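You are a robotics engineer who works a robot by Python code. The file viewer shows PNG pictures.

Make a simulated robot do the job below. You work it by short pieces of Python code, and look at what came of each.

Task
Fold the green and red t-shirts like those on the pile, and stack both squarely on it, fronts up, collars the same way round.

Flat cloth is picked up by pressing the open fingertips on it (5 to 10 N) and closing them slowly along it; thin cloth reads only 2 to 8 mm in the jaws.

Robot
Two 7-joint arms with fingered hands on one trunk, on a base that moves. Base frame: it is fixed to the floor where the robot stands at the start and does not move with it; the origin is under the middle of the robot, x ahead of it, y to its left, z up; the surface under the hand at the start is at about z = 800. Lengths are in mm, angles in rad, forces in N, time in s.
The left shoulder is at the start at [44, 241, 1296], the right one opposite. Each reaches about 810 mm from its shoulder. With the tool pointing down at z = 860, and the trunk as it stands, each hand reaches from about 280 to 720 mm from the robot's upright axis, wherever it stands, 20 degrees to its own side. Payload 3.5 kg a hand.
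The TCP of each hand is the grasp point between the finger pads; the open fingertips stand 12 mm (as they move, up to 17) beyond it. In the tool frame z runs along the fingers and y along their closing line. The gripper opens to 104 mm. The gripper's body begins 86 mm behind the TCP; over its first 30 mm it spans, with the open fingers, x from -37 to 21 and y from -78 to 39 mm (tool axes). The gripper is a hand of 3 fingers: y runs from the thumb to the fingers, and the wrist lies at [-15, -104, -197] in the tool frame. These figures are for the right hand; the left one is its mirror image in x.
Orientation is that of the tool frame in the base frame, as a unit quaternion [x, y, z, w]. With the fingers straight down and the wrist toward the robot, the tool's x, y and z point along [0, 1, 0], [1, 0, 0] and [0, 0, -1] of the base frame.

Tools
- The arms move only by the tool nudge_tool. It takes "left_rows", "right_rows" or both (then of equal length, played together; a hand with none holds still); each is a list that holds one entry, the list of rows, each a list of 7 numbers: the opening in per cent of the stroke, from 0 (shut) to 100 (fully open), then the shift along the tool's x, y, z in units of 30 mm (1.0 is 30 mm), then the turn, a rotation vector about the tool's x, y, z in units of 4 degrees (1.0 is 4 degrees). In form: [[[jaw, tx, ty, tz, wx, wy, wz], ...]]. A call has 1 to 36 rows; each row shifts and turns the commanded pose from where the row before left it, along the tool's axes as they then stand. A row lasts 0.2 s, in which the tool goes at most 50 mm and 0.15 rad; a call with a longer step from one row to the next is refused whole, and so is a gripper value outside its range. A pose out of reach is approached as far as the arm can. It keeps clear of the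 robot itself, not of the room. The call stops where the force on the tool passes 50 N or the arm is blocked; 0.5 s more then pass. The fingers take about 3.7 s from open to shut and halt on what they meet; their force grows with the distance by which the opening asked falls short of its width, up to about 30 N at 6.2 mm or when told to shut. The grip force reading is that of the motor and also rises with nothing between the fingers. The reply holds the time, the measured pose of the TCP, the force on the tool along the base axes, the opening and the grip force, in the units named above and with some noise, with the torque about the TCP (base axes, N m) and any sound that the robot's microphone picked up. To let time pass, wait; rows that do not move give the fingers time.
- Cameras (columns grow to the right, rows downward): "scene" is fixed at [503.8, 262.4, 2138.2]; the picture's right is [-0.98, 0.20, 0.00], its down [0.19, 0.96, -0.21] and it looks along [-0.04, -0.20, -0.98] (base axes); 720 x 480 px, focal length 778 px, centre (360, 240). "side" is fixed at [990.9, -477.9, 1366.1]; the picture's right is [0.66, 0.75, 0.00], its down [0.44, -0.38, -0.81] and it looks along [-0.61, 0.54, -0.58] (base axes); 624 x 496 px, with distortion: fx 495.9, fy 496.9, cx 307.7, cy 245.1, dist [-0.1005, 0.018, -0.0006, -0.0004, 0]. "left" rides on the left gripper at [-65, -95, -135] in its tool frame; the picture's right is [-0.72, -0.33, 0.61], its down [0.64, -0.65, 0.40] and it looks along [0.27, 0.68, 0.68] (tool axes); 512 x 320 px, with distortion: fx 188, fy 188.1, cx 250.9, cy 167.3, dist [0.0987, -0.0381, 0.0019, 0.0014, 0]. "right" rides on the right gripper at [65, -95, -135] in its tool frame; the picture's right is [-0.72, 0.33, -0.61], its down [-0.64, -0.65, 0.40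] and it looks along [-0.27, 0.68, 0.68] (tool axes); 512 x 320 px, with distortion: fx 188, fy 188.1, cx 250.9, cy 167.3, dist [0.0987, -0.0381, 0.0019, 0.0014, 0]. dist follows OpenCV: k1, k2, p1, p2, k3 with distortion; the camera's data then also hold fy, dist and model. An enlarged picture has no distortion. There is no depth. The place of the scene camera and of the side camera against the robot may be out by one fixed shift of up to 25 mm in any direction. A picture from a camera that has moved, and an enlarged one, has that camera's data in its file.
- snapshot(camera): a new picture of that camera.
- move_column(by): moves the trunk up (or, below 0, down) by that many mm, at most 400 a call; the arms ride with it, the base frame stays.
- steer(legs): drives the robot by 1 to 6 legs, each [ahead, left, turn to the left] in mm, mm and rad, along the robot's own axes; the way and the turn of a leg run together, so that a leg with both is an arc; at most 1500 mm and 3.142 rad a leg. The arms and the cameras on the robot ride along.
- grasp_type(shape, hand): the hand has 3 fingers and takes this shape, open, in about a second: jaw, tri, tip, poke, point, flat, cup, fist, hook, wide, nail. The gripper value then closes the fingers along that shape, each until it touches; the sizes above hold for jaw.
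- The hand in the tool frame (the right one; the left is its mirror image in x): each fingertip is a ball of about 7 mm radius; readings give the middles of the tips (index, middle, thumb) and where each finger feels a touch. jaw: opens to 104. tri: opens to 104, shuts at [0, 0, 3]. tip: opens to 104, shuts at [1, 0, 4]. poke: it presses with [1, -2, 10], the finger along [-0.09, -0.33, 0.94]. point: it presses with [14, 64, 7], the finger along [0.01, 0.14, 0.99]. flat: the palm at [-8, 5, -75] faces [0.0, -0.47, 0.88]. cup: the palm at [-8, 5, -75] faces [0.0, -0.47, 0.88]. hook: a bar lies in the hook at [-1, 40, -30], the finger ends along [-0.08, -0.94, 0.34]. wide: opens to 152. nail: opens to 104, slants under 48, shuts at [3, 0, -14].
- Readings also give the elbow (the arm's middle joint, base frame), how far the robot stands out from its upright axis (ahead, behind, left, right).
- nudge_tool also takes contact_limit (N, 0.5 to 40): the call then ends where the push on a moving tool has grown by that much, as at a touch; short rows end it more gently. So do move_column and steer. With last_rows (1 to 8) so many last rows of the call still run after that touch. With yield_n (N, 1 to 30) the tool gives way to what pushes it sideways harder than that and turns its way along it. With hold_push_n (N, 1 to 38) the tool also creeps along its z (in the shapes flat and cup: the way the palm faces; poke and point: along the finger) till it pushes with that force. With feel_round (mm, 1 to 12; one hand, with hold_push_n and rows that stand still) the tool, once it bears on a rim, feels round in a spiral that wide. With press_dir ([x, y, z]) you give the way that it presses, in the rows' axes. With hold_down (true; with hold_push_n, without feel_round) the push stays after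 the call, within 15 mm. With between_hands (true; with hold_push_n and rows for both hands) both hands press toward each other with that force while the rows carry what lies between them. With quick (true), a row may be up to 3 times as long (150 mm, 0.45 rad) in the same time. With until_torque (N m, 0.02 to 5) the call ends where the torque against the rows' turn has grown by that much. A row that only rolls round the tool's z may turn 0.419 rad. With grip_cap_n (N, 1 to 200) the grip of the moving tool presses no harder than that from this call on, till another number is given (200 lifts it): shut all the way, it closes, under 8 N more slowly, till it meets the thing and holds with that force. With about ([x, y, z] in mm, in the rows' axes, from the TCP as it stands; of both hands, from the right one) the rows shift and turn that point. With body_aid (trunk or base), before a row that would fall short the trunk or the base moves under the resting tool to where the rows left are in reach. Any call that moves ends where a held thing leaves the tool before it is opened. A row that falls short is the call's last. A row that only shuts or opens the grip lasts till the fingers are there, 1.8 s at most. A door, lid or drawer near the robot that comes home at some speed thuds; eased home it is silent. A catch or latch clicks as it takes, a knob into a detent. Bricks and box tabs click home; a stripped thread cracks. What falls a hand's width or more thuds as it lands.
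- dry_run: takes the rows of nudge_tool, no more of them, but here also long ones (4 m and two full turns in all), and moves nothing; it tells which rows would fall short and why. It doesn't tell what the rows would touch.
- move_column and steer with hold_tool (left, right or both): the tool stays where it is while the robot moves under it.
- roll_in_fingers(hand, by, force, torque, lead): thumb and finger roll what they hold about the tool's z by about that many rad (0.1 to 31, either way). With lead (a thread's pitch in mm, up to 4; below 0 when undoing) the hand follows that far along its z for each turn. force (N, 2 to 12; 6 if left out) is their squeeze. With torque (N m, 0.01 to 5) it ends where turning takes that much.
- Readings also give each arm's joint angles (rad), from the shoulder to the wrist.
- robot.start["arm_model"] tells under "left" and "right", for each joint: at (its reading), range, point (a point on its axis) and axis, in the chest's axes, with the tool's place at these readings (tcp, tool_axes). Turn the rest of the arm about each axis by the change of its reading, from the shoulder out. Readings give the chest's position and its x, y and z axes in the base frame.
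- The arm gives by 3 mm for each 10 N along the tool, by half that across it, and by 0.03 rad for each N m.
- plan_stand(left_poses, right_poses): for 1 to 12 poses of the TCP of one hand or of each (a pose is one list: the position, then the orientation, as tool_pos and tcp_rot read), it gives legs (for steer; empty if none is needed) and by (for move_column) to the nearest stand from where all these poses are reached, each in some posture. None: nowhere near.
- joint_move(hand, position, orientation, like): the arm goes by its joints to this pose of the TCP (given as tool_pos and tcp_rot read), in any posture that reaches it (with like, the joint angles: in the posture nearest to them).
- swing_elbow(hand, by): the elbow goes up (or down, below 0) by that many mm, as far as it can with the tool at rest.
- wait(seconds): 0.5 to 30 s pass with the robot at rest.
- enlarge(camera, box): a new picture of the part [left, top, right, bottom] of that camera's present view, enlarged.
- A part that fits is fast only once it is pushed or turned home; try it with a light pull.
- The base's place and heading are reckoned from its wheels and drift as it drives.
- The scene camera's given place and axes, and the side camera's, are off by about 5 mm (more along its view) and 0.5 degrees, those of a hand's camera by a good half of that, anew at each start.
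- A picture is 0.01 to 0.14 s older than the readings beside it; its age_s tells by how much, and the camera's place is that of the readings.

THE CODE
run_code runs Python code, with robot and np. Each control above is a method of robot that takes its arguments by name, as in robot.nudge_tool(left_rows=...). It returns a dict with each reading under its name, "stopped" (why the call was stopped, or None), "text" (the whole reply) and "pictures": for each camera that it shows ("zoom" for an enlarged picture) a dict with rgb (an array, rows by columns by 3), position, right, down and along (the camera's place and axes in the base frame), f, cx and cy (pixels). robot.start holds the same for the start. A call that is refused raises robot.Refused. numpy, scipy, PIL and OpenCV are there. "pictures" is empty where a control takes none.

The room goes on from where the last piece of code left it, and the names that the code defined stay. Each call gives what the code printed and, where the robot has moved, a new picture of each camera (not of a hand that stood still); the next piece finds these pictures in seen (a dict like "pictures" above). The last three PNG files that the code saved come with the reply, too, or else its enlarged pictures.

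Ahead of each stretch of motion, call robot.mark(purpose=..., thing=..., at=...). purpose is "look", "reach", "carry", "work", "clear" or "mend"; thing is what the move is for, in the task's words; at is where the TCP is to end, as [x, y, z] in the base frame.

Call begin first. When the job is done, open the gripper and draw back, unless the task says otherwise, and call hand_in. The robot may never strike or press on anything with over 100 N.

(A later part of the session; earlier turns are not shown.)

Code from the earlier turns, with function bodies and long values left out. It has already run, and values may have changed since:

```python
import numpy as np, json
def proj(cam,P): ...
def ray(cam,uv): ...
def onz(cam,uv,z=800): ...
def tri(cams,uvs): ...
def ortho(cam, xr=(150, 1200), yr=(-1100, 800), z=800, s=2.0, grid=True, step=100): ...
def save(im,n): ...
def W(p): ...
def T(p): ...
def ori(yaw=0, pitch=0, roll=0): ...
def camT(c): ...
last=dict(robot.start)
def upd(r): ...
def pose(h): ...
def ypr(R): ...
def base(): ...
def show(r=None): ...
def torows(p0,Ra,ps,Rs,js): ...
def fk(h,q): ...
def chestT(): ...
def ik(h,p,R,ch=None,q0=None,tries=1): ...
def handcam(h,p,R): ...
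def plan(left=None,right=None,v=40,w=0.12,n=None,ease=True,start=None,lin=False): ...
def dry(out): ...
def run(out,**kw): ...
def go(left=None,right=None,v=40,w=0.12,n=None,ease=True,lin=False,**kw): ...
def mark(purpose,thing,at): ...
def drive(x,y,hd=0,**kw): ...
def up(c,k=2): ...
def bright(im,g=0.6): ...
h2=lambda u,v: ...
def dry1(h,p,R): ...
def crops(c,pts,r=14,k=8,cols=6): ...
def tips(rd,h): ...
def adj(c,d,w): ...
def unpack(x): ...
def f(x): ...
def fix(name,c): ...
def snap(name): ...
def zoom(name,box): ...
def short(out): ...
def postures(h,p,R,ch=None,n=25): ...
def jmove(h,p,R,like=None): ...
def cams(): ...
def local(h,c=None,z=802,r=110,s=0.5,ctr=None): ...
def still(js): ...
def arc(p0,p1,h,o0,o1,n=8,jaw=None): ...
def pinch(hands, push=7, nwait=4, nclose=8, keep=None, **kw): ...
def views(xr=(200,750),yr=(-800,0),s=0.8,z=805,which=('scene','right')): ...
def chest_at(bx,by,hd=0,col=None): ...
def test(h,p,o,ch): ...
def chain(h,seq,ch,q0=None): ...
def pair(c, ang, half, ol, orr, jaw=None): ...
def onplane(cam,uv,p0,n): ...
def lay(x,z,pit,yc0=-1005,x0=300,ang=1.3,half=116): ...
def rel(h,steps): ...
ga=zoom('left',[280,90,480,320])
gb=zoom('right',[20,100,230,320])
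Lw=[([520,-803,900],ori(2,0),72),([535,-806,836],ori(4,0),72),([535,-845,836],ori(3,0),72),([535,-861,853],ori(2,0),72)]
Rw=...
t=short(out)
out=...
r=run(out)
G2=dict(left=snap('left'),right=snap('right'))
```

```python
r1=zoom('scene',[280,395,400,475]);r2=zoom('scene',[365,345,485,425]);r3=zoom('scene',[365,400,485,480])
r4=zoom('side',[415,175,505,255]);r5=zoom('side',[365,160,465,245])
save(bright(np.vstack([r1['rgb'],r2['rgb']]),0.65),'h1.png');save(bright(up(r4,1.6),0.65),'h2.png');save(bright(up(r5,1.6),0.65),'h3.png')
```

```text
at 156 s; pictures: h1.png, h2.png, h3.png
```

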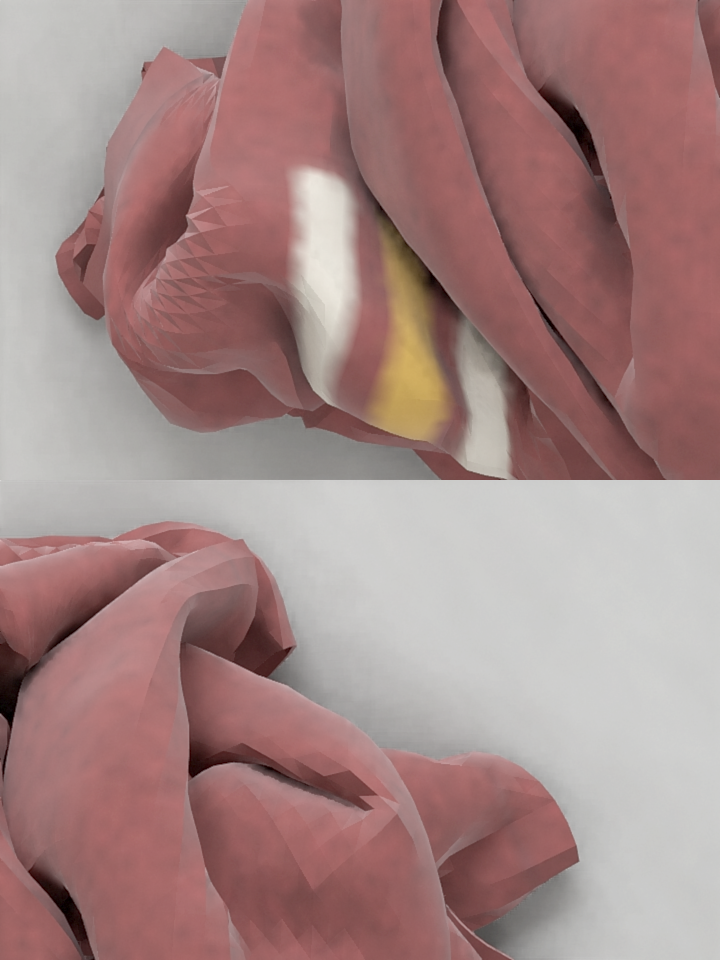

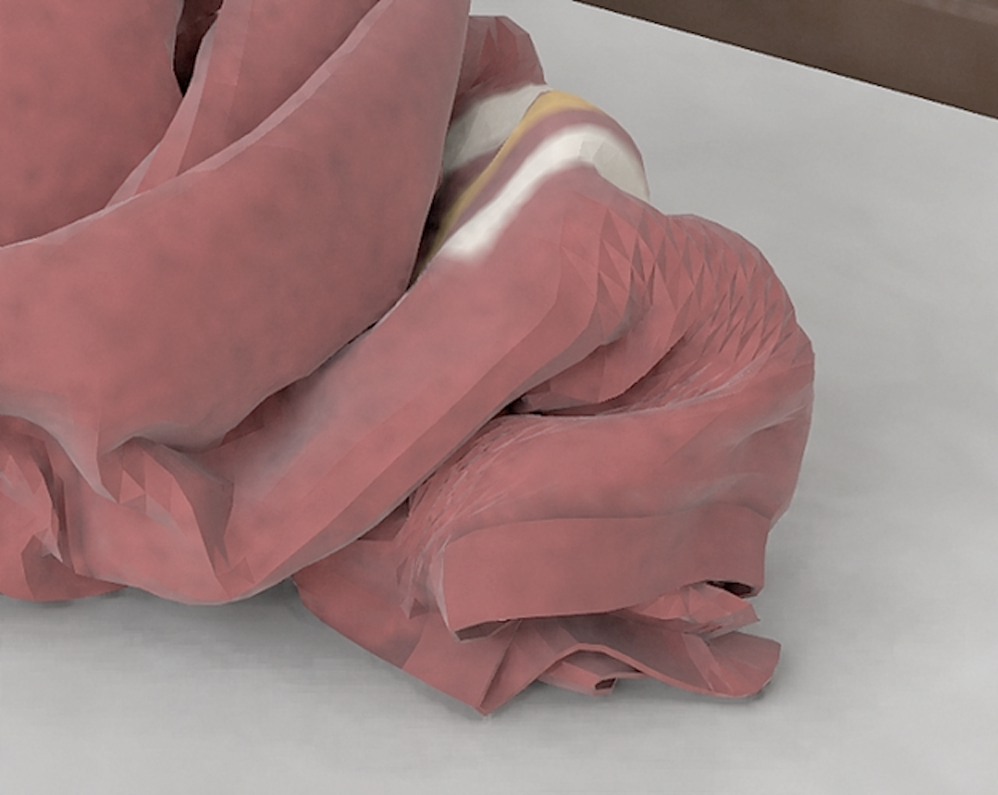

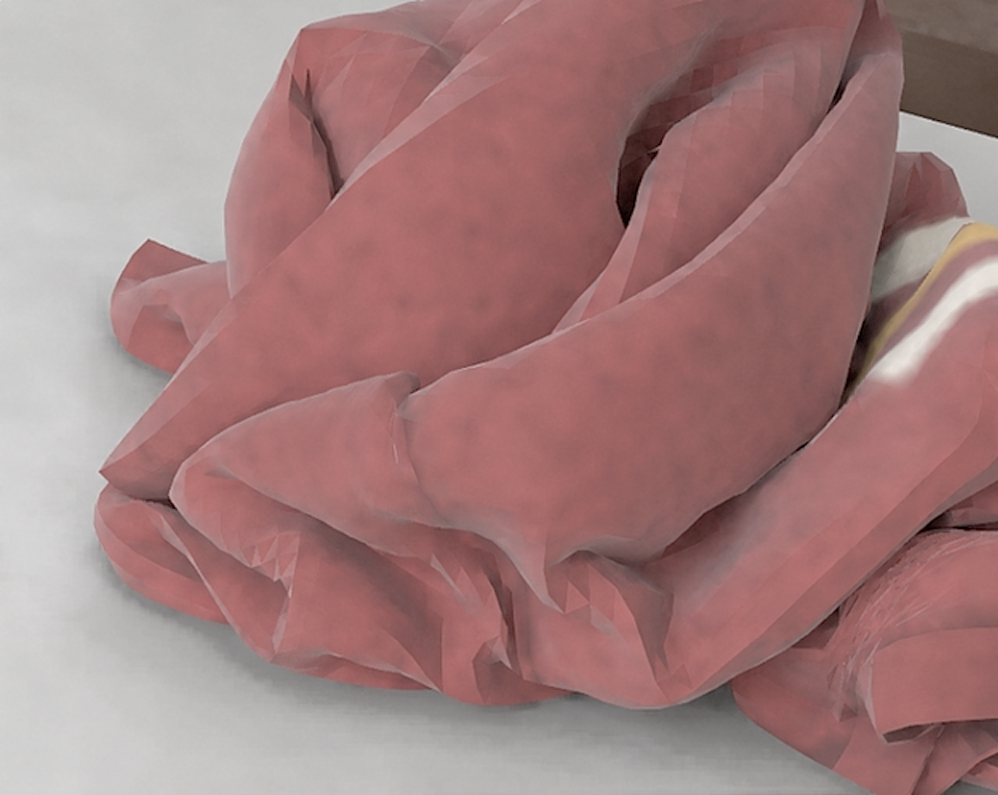

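```python
mark('reach','red t-shirt: collar',[660,150,840])
r=drive(0,90,0);show(r)
H1={k:snap(k) for k in('left','right','scene','side')}
a=zoom('left',[250,30,510,250]);b=zoom('right',[0,20,260,240])
save(bright(up(a,2),0.6),'s1.png');save(bright(up(b,2),0.6),'s2.png')
```

```text
stopped: None
left [ 477.01  262.84 1059.3 ] ypr [-2.2   0.09  0.07] F [ 0.01  0.51 -0.3 ] w 63.6 gf 0.0 elbow [ 238.93  446.91 1074.  ]
right [ 463.52 -117.26 1060.3 ] ypr [-2.04 -0.18 -0.15] F [-0.19 -0.37 -0.7 ] w 63.7 gf 0.0 elbow [ 243.76 -382.15 1232.  ]
t 161.9 base [ 4.52 83.71] -1.17 chest [  31.09   83.67 1282.7 ] [0.976, 0.206, -0.074]
at 162 s; pictures: scene, right, left, side, s1.png, s2.png
```

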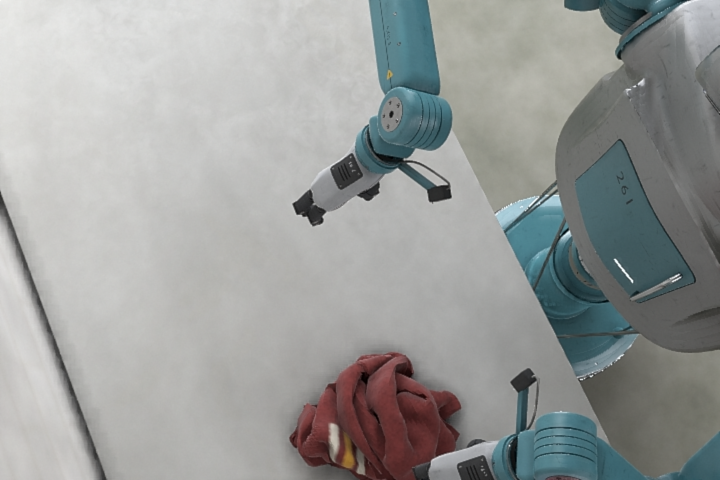

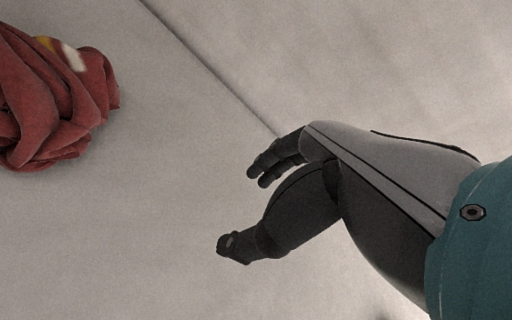

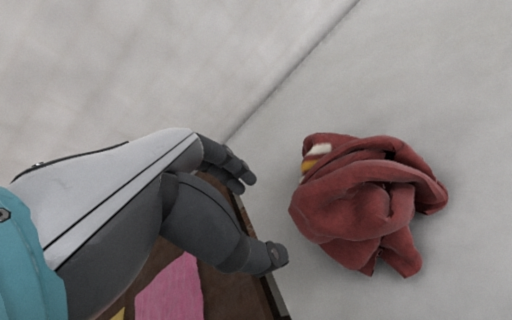

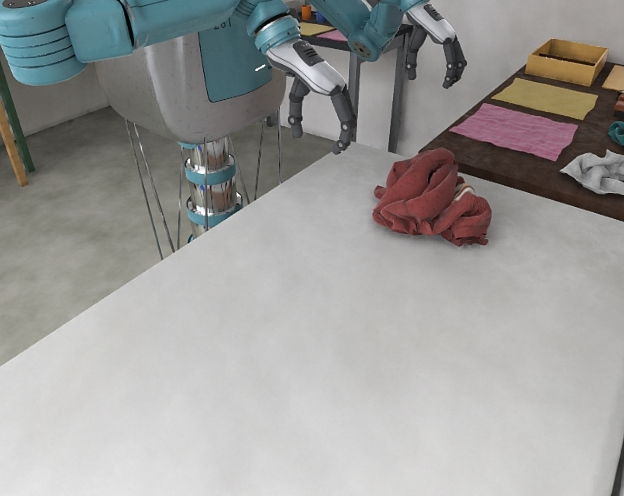

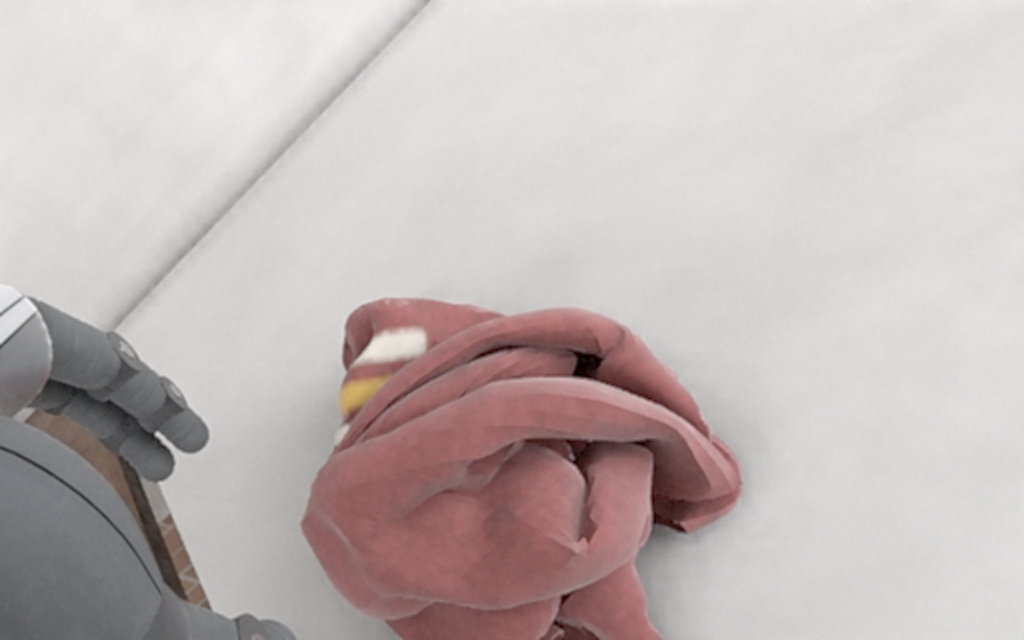

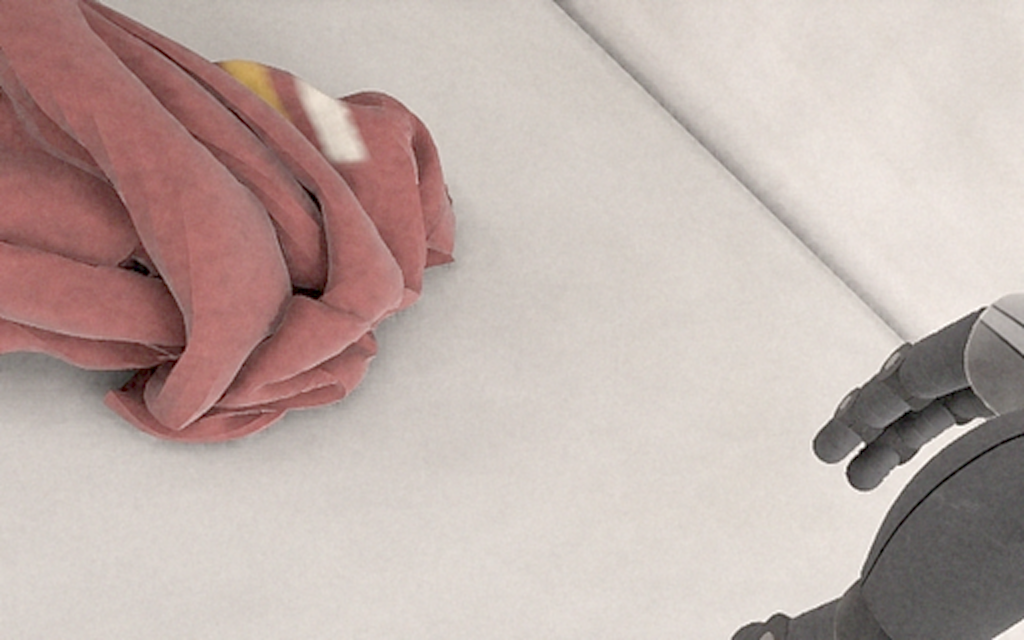

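```python
k=1.6
for n,a,b in [('band end A',(164,48),(458/k,637/k)),('band top A',(190,70),(445/k,545/k)),('band B',(108,330),(768/k,515/k)),('low corner',(143,70),(483/k,715/k)),('print end',(290,168),(445/k,250/k)),('crest',(150,320),(790/k,300/k)),('far tip',(62,260),(765/k,690/k))]:
    print(n,tri([r1,r4],[a,b]))
print('print end hand',tri([H1['left'],H1['right']],[(331,145),(86,69)]))
def tipcrops(C=None):
    rows=[]
    for c in('scene','side'):
        cam=snap(c);d={}
        for h in('left','right'):
            for i,t in enumerate(tips(last,h)): d[h[0]+str(i)]=tuple(proj(cam,t))
        print(c,{k:np.round(v,1).tolist() for k,v in d.items()})
        rows.append(crops(cam,d,r=20,k=5,cols=6))
    save(np.vstack(rows),'tips.png')
tipcrops()
```

```text
band end A (array([638.7 , 115.63, 817.17]), [np.float64(1.5191636058183777), np.float64(1.5191636058184634)])
band top A (array([631.93, 123.75, 831.48]), [np.float64(0.20930164988162128), np.float64(0.20930164988146724)])
band B (array([678.8 , 177.76, 827.87]), [np.float64(0.8377349076829917), np.float64(0.8377349076831073)])
low corner (array([646.85, 118.14, 800.22]), [np.float64(0.8004006337453539), np.float64(0.8004006337453143)])
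print end (array([612.7 , 157.52, 875.17]), [np.float64(2.699059874342995), np.float64(2.6990598743430567)])
crest (array([667.6 , 180.04, 873.08]), [np.float64(3.585221709804516), np.float64(3.585221709804605)])
far tip (array([688.39, 156.68, 801.7 ]), [np.float64(1.9033219853668533), np.float64(1.9033219853671066)])
print end hand (array([612.61, 153.81, 869.05]), [np.float64(4.840298230842837), np.float64(4.8402982308427855)])
scene {'l0': [419.9, 463.7], 'l1': [425.3, 476.8], 'l2': [475.2, 445.9], 'r0': [320.4, 214.9], 'r1': [315.5, 203.9], 'r2': [369.9, 190.2]}
side {'l0': [443.6, 85.4], 'l1': [447.3, 83.9], 'l2': [410.3, 76.6], 'r0': [336.6, 145.8], 'r1': [330.1, 149.4], 'r2': [292.0, 132.7]}
at 162 s; pictures: tips.png
```

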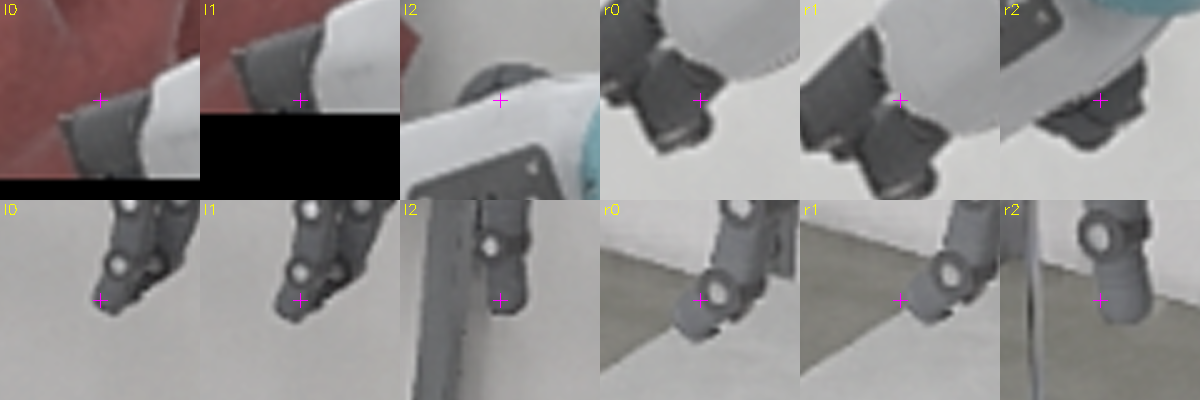

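```python
zs=zoom('scene',[270,360,410,480])
save(bright(ortho(zs,(560,740),(60,260),z=835,s=0.25,step=20),0.65),'s1.png')
```

```text
at 162 s; pictures: s1.png
```

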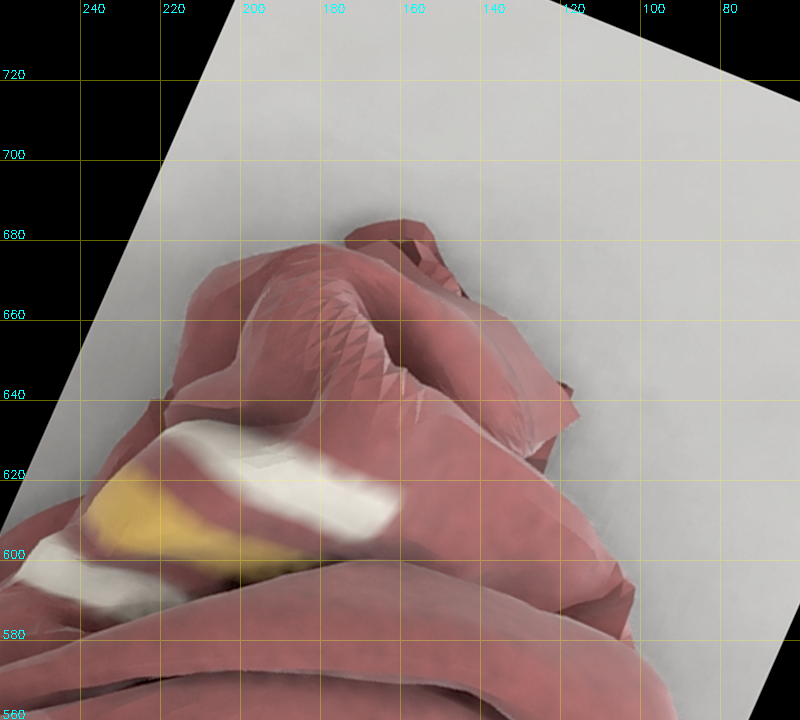

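```python
DR=np.array([6.,4,0])   # true = wheels + DR
g=np.array([659.,127,0])-DR
out,ps=plan(left=[([590,185,1030],ori(-25,0),50),(g+[0,0,990],ori(-39,0),45)],v=36)
t=short(out);print(t)
if 'fall short' not in t:
    mark('reach','red t-shirt: collar',g+[0,0,820])
    r=run(out);r=upd(robot.move_column(by=-105));show(r)
    print(dry1('left',g+[0,0,812],ori(-39,0)))
    b=zoom('side',[400,140,540,260]);save(local('left',z=830),'s1.png');save(b['rgb'],'s2.png')
```

```text
every row is in reach
stopped: None
left [652.35 122.81 885.8 ] ypr [-39.06  -0.16  -0.04] F [-0.15  0.24 -0.1 ] w 47.8 gf 0.0 elbow [ 337.3   316.62 1012.  ]
right [ 463.08 -117.37  956.1 ] ypr [-1.88 -0.18 -0.15] F [-0.14 -0.17 -0.9 ] w 63.7 gf 0.1 elbow [ 253.32 -362.79 1042.  ]
t 166.1 base [ 4.45 83.83] -1.17 chest [  58.32   82.96 1177.8 ] [0.967, 0.204, -0.151]
every row is in reach
at 166 s; pictures: scene, right, left, side, s1.png, s2.png
```

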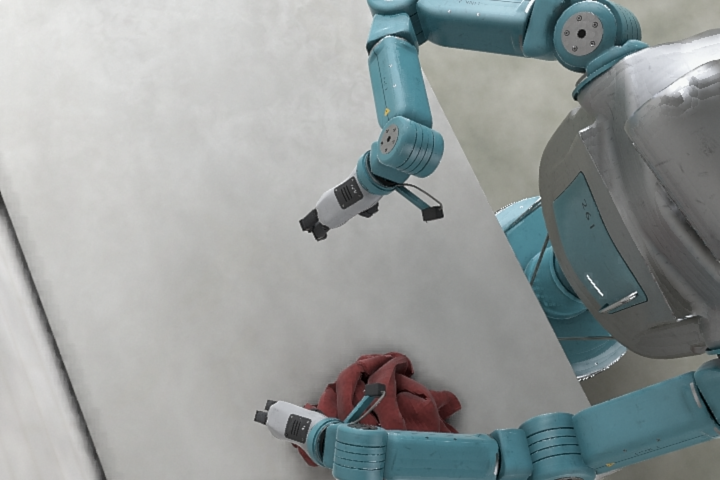

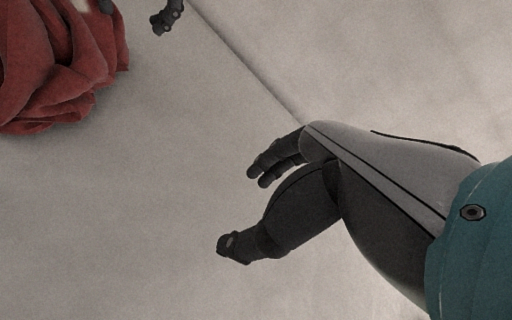

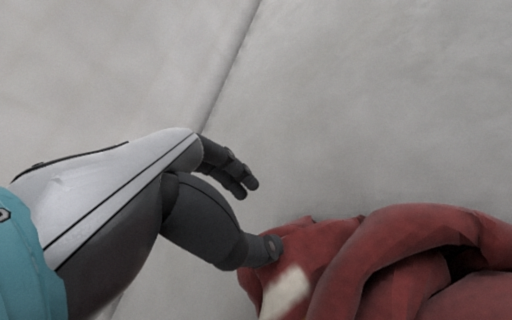

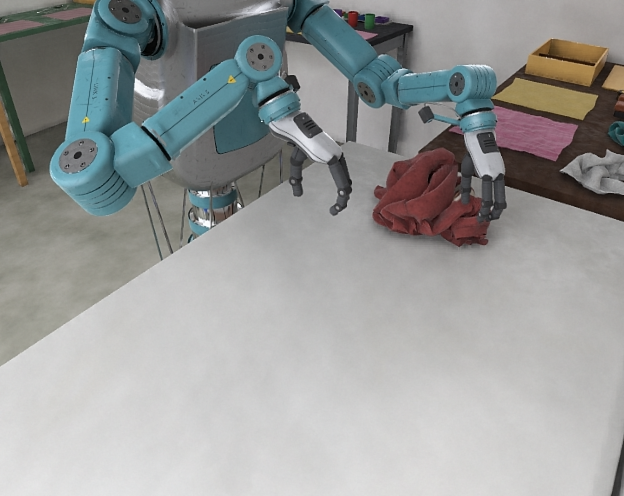

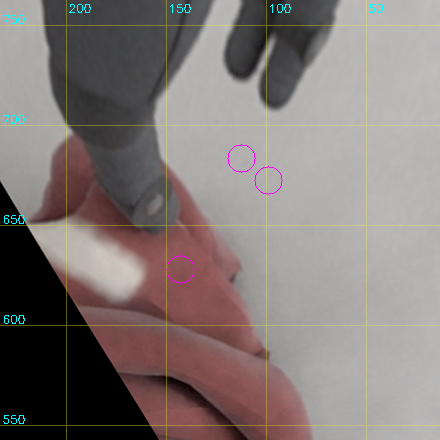

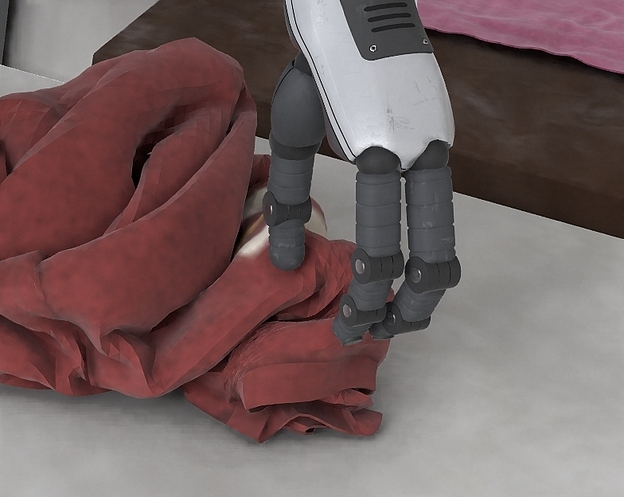

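```python
yd=ori(-39)[:,1]
r=go(left=[(g+16*yd+[0,0,865],ori(-39,0),45),(g+12*yd+[0,0,842],ori(-39,0),45),(g+2*yd+[0,0,824],ori(-39,-3),45)],v=14);show(r)
r=pinch(['left'],push=5,nwait=5,keep={'left':-0.4},grip_cap_n=20);print(tips(last,'left'))
b=zoom('side',[420,180,520,260])
```

```text
stopped: None
left [654.94 121.6  823.7 ] ypr [-39.16  -2.99  -0.03] F [ 0.28 -0.58  1.5 ] w 47.4 gf 0.0 elbow [ 335.14  302.76 1008.  ]
right [ 463.57 -117.48  955.1 ] ypr [-2.04 -0.34 -0.13] F [-0.43 -0.52 -0.8 ] w 63.7 gf 0.0 elbow [ 253.32 -362.79 1041.  ]
t 168.1 base [ 4.45 83.83] -1.17 chest [  58.71   82.88 1177.7 ] [0.967, 0.204, -0.151]
stopped: None
left [655.07 121.26 819.8 ] ypr [-39.    -2.99  -0.03] F [-0.31 -0.44  2.1 ] w 47.4 gf 0.1 elbow [ 334.92  301.78 1008.  ]
right [ 463.47 -117.46  955.1 ] ypr [-2.04 -0.34 -0.13] F [-0.36 -0.23 -0.5 ] w 63.7 gf 0.0 elbow [ 253.32 -362.79 1041.  ]
t 169.3 base [ 4.45 83.83] -1.17 chest [  58.61   82.9  1177.7 ] [0.967, 0.205, -0.151]
stopped: None
left [647.9  127.11 818.2 ] ypr [-39.16  -2.93   0.07] F [0.04 0.19 1.9 ] w 0.0 gf 20.2 elbow [328.69 310.39 998.  ]
right [ 463.47 -117.46  955.  ] ypr [-2.04 -0.34 -0.13] F [-0.75 -0.14 -0.8 ] w 63.7 gf 0.0 elbow [ 253.32 -362.79 1041.  ]
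t 171.9 base [ 4.45 83.83] -1.17 chest [  58.61   82.9  1177.7 ] [0.967, 0.205, -0.151]
[[645.08 121.54 814.92]
 [657.35 133.61 812.74]
 [643.38 132.47 814.75]]
at 172 s; pictures: scene, left, side, 226_zoom.png
```

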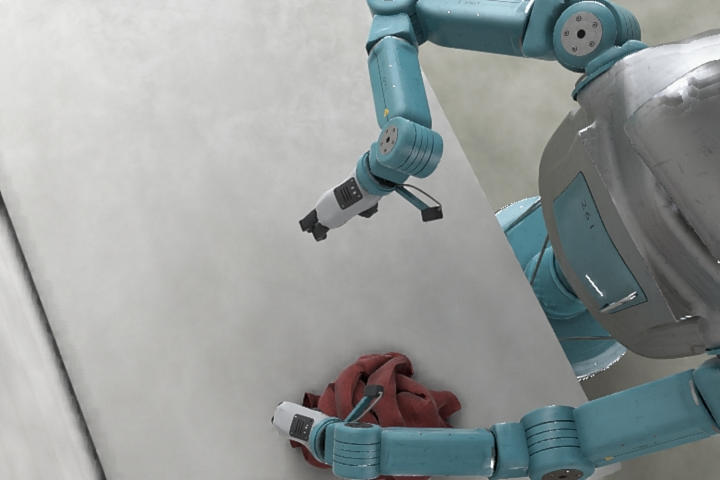

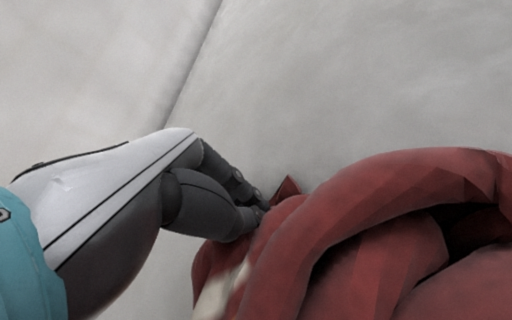

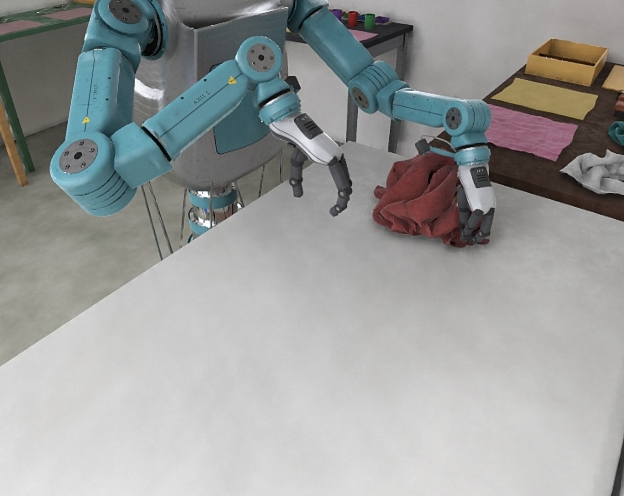

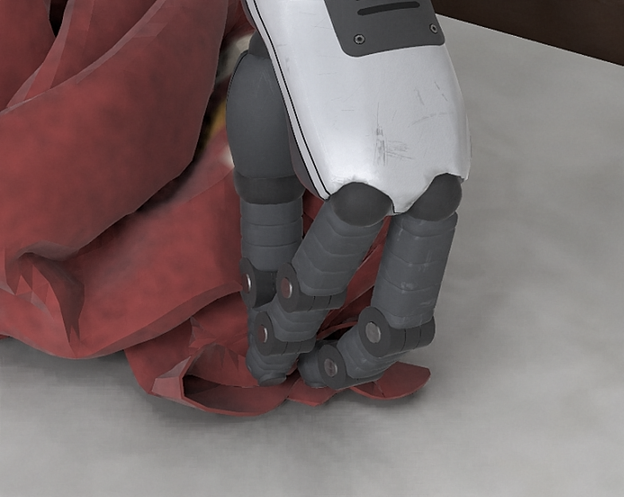

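```python
mark('work','red t-shirt: lift it so that it falls open',[560,60,1550])
p=pose('left')[0]
r=go(left=[(p+[2,-3,40],ori(-39,0),0),(p+[0,-10,110],ori(-39,5),0)],v=18);show(r)
b=zoom('side',[390,130,540,250])
```

```text
stopped: None
left [648.35 117.47 926.6 ] ypr [-38.84   4.99  -0.01] F [ 0.1  -0.02 -0.2 ] w 0.0 gf 20.1 elbow [ 340.43  343.71 1017.  ]
right [ 463.61 -117.28  955.1 ] ypr [-2.04 -0.18 -0.15] F [-0.5 -0.4 -0.7] w 63.7 gf 0.0 elbow [ 253.32 -362.79 1041.  ]
t 174.4 base [ 4.45 83.83] -1.17 chest [  58.73   82.97 1177.6 ] [0.967, 0.204, -0.151]
at 174 s; pictures: scene, left, side, 229_zoom.png
```

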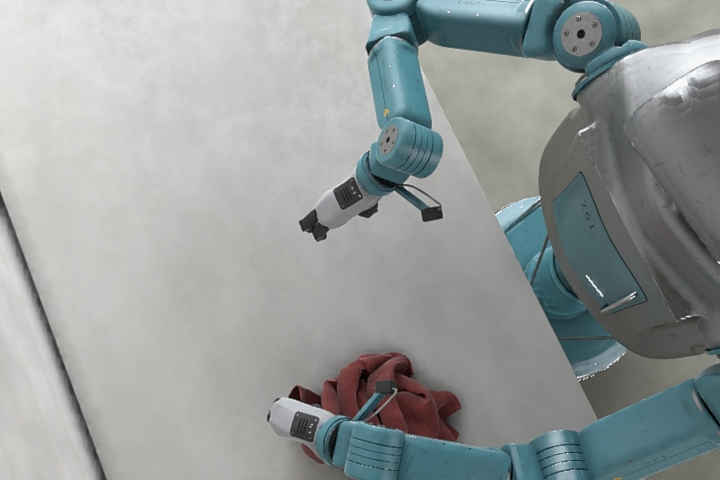

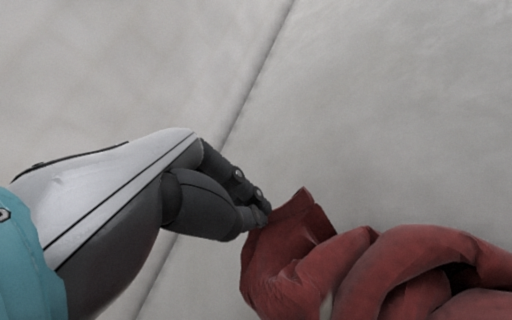

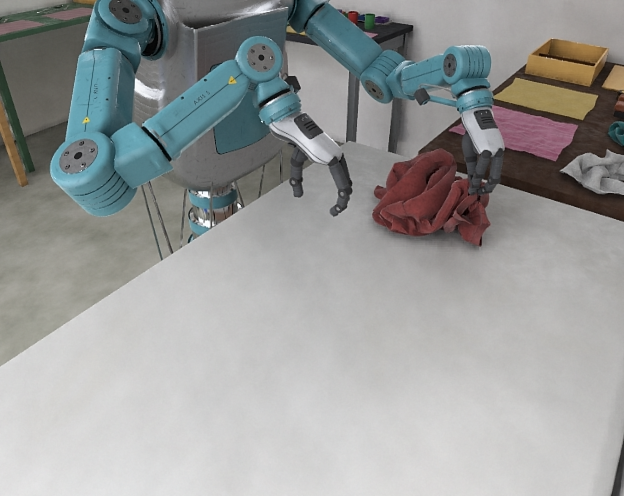

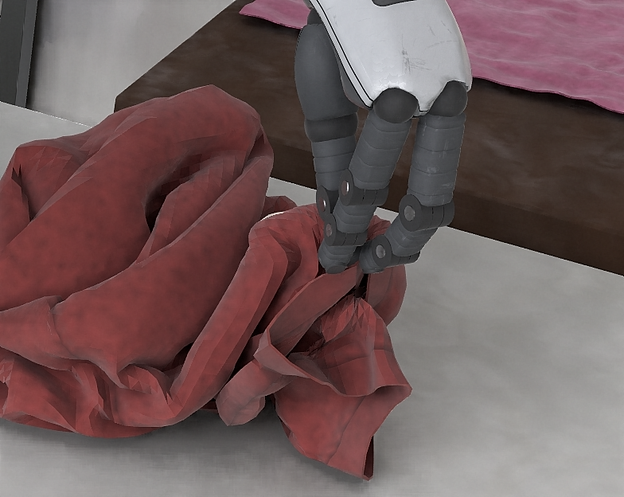

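```python
out,ps=plan(left=[([625,115,1100],ori(-30,20),0),([575,105,1330],ori(-20,45),0)],right=[([440,-170,990],ori(10,8),60),([400,-230,1020],ori(25,15),60)],v=32,w=0.1)
t=short(out);print(len(out['left']),t)
if 'fall short' not in t:
    r=run(out);show(r)
    if not r['stopped']: r=upd(robot.move_column(by=270));show(r)
```

```text
15 every row is in reach
stopped: None
left [ 575.1   104.92 1330.8 ] ypr [-20.14  45.18  -0.16] F [ 0.93 -1.75  0.3 ] w 0.0 gf 19.8 elbow [ 382.34  369.9  1179.  ]
right [ 400.05 -230.75 1020.5 ] ypr [25.05 15.11 -0.04] F [-0.27  0.16 -0.3 ] w 63.7 gf 0.0 elbow [  37.8  -443.67 1268.  ]
t 178.2 base [ 4.54 83.8 ] -1.17 chest [  59.22   82.86 1176.9 ] [0.967, 0.204, -0.152]
stopped: None
left [ 574.85  105.18 1599.5 ] ypr [-20.09  45.11  -0.27] F [ 0.95 -1.66  0.3 ] w 0.0 gf 20.2 elbow [ 335.78  332.36 1426.  ]
right [ 400.12 -230.45 1289.4 ] ypr [25.02 15.01  0.17] F [-0.09  0.94  0.1 ] w 63.7 gf 0.0 elbow [  33.47 -458.07 1479.  ]
t 182.4 base [ 4.54 83.8 ] -1.17 chest [   9.59   83.88 1446.1 ] [0.978, 0.207, -0.014]
at 182 s; pictures: scene, right, left, side
```

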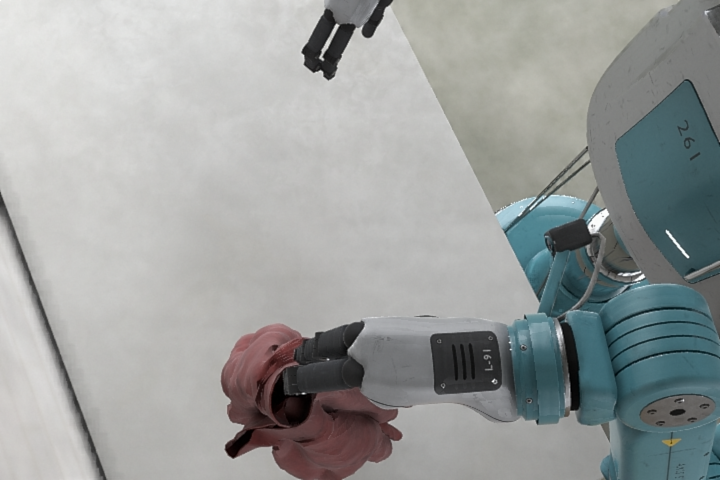

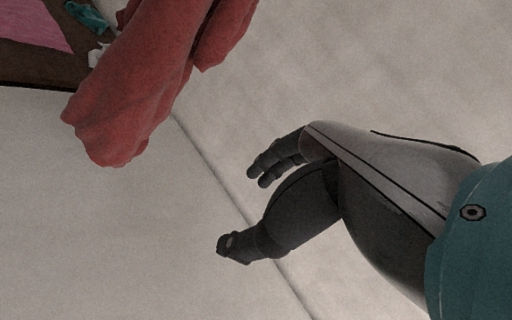

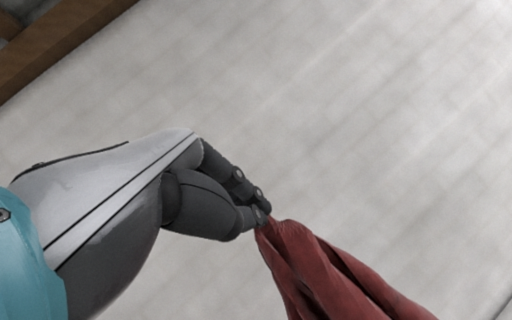

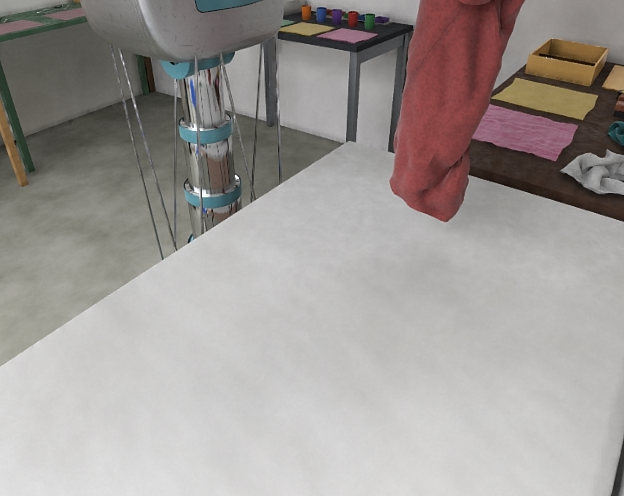

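```python
a=zoom('scene',[200,310,420,480]);b=zoom('side',[340,0,620,230]);c=zoom('right',[30,0,290,180]);d=zoom('left',[210,170,450,320])
save(bright(up(a,1.4),0.65),'s1.png');save(bright(up(b,1.4),0.65),'s2.png');save(bright(np.vstack([up(c,1.6),up(d,1.6)]),0.55),'s3.png')
```

```text
at 185 s; pictures: s1.png, s2.png, s3.png
```

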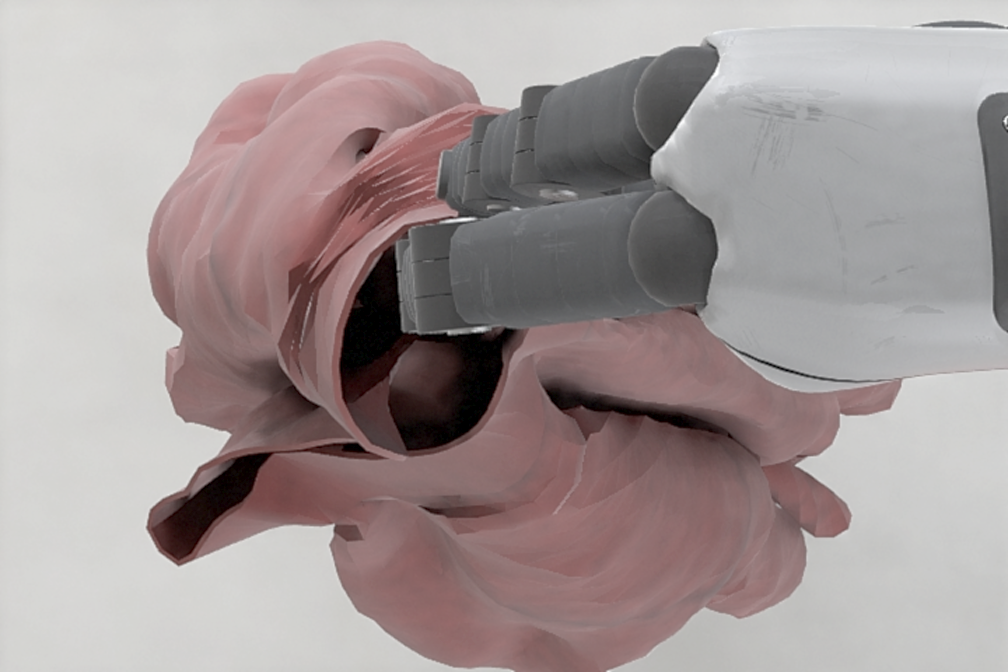

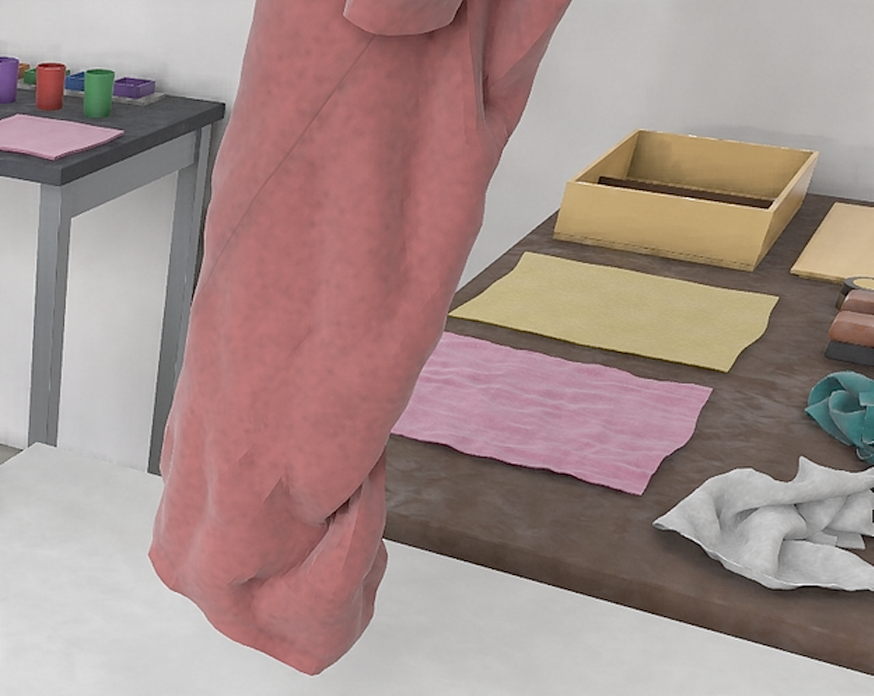

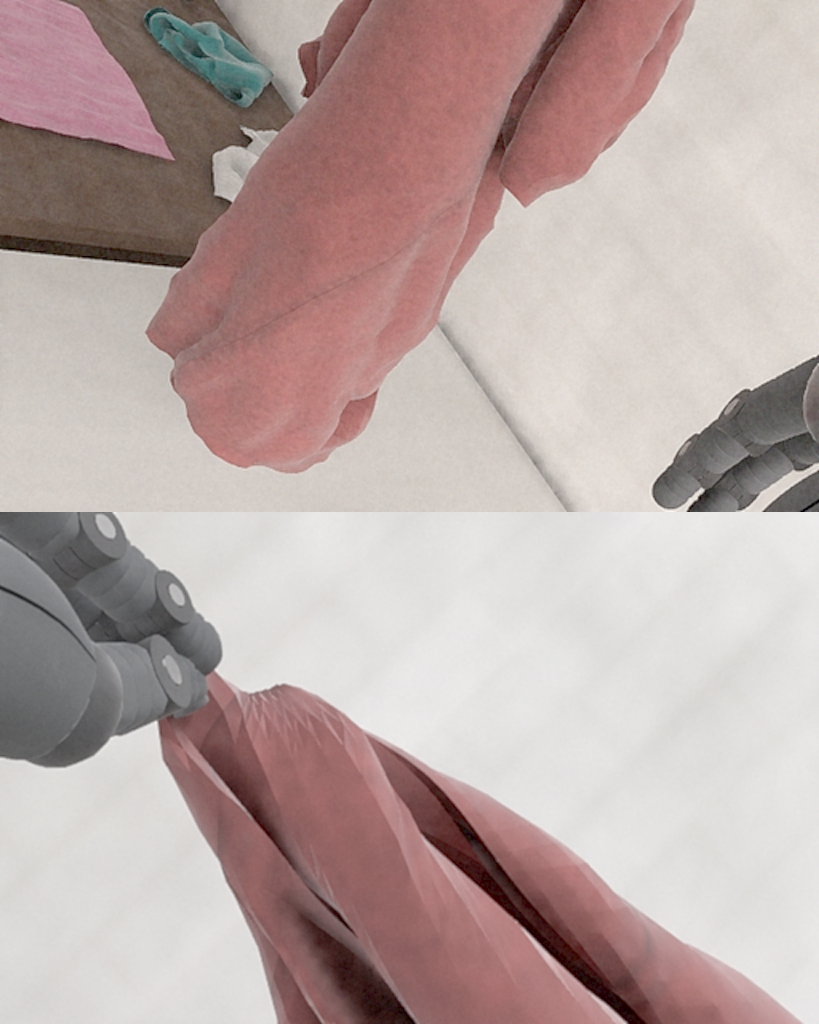

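```python
ch=chest_at(0,-130,-35,35)
chain('left',[([540,130,1580],(-70,35)),([510,200,1500],(-92,30)),([505,0,1290],(-95,20)),([500,-200,1070],(-95,10)),([500,-420,840],(-95,5))],ch,q0=last['left_joint angles'])
out,ps=plan(left=[([540,130,1585],ori(-70,35),0)],right=[([370,-300,1260],ori(10,5),50)],v=20,w=0.07)
print(short(out))
```

```text
left [540, 130, 1580] (-70, 35) err 0.0 [ 2.43  1.21 -0.78  0.9   1.77 -2.01 -0.42] [ 383.  231. 1438.]
   left [510, 200, 1500] (-92, 30) err 15.5 [ 0.48  1.98  0.04  0.77  2.86 -2.01 -1.08] [ 305.  288. 1453.]
   left [505, 0, 1290] (-95, 20) err 0.0 [ 0.66  1.99 -0.59  1.83  2.85 -1.12 -1.28] [ 292.  303. 1435.]
   left [500, -200, 1070] (-95, 10) err 0.0 [ 0.86  1.13 -0.93  1.89  1.65 -0.86 -0.53] [ 417.  193. 1243.]
   left [500, -420, 840] (-95, 5) err 1.6 [ 1.04 -0.04 -1.43  0.2   2.15 -0.66 -1.36] [ 353. -133. 1174.]
every row is in reach
at 185 s; pictures: scene, side
```

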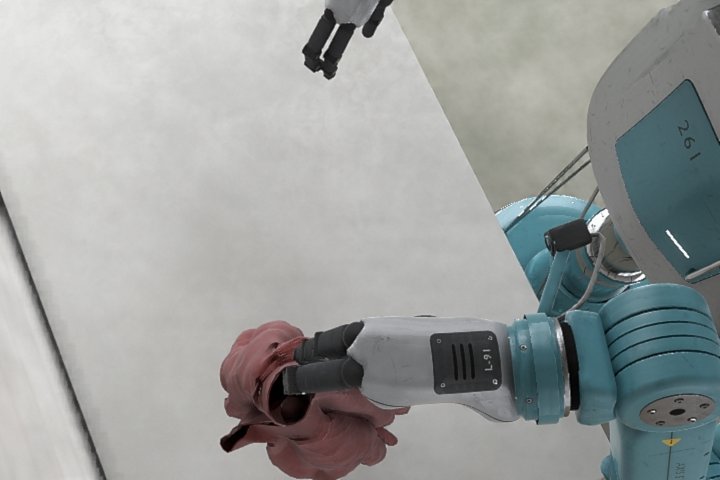

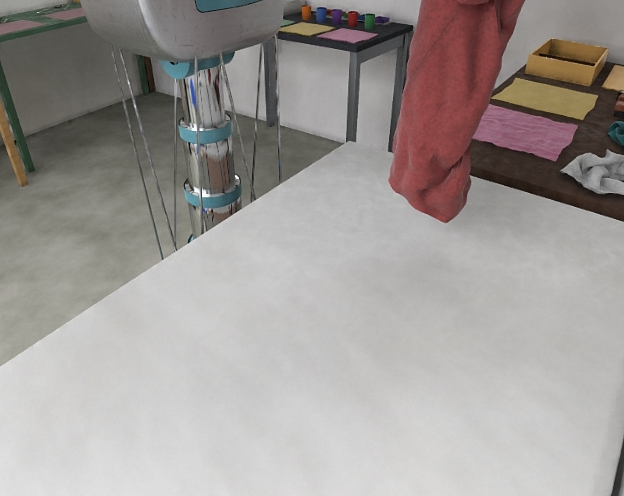

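```python
Lw=[([560,200,1575],ori(-60,38),0),([545,265,1520],ori(-88,30),0),([540,215,1440],ori(-92,24),0),([530,20,1250],ori(-92,16),0)]
Rw=[([390,-260,1280],ori(18,10),56),([380,-290,1265],ori(12,6),52),([372,-315,1255],ori(6,3),50),([365,-335,1245],ori(0,0),48)]
out,ps=plan(left=Lw,right=Rw,v=30,w=0.08)
t=short(out);print(len(out['left']),t)
if 'fall short' not in t:
    mark('work','red t-shirt: lay it out lengthwise',[500,-410,840])
    r=run(out);show(r)
```

```text
30 every row is in reach
stopped: None
left [ 529.39   21.02 1250.6 ] ypr [-91.67  15.82  -0.06] F [-0.72 -0.45 -0.5 ] w 0.0 gf 2.4 elbow [ 314.    304.52 1335.  ]
right [ 364.1  -335.15 1245.5 ] ypr [ 0.07  0.32 -0.04] F [ 0.02  0.1  -0.4 ] w 51.4 gf 0.2 elbow [  10.97 -448.8  1527.  ]
t 191.4 base [ 4.45 83.83] -1.17 chest [   9.23   83.65 1448.  ] [0.978, 0.207, -0.013]
at 191 s; pictures: scene, right, left, side
```

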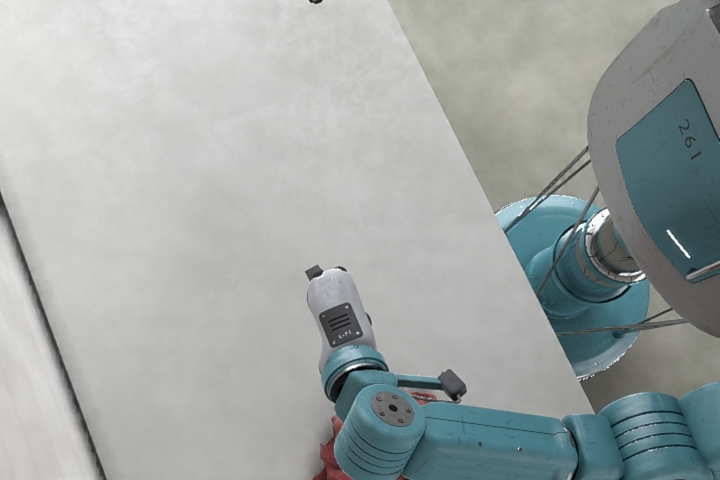

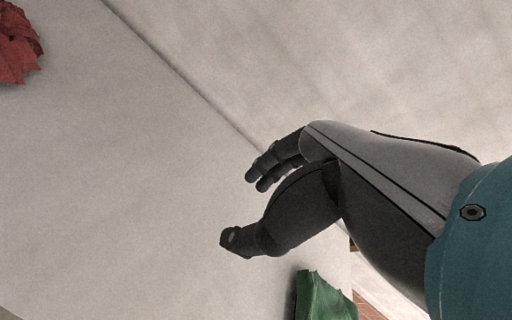

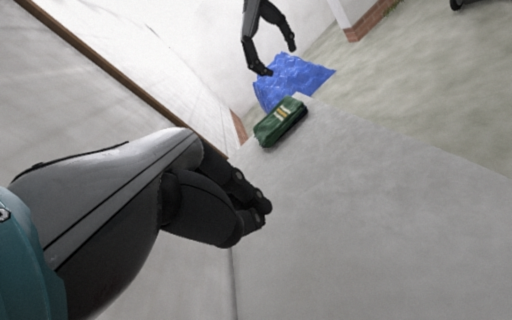

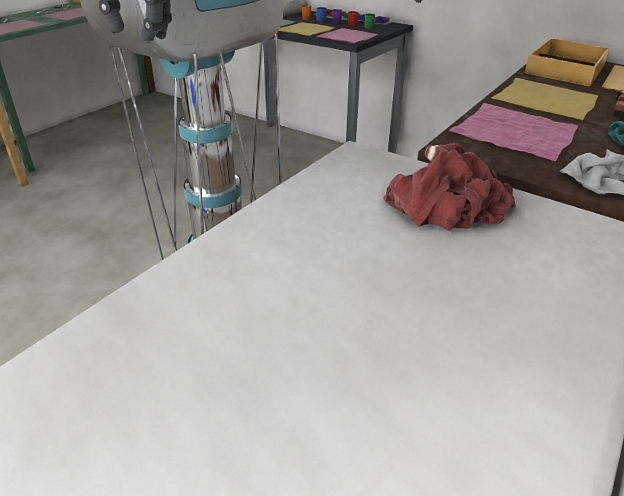

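```python
print(r['text'][:1500])
b=zoom('side',[375,130,525,245]);save(bright(up(b,1.6),0.65),'s1.png')
```

```text
time_s: 191.4
left_tool_pos: [511.3, 138.8, 1250.6]
left_tcp_rot: [0.986, 0.097, 0.013, 0.137]
left_ft_force: [-0.6, -0.6, -0.5]
left_wrist_torque: [0.02, -0.07, 0.08]
left_gripper_width: 0.0
left_finger_force: 2.4
left_shape: jaw
left_fingertips: [[-7.7, -0.8, 3.7], [11.1, 4.6, 4.0], [3.0, -4.7, 1.0]]
left_joint angles: [1.124, 0.007, -0.627, 0.986, 1.37, -1.408, -0.953]
left_elbow: [238.0, 367.0, 1335.0]
right_tool_pos: [429.8, -245.3, 1245.5]
right_tcp_rot: [0.623, 0.783, 0.002, 0.002]
right_ft_force: [0.0, 0.1, -0.4]
right_wrist_torque: [0.01, -0.05, 0.0]
right_gripper_width: 51.4
right_finger_force: 0.2
right_shape: jaw
right_fingertips: [[5.8, 32.2, 4.2], [-11.2, 33.1, 3.7], [0.0, -34.1, 2.7]]
right_joint angles: [0.426, 1.883, -0.621, 2.248, 1.232, -0.705, 0.749]
right_elbow: [111.0, -435.0, 1527.0]
left joints allow a turn about the tool's z of: [0.349, -2.793]
right joints allow a turn about the tool's z of: [1.047, -3.491]
trunk travel left (down, up): [-542.0, 212.0]
robot x, y, heading: [-14.4, 82.7, 0.205]
stands out: [590.0, 240.0, 300.0, 600.0]
chest position: [-9.7, 83.6, 1448.0]
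chest axes: [[0.9783, 0.2069, -0.0133], [-0.2069, 0.9784, 0.0001], [0.013, 0.0027, 0.9999]]
at 191 s; pictures: s1.png
```

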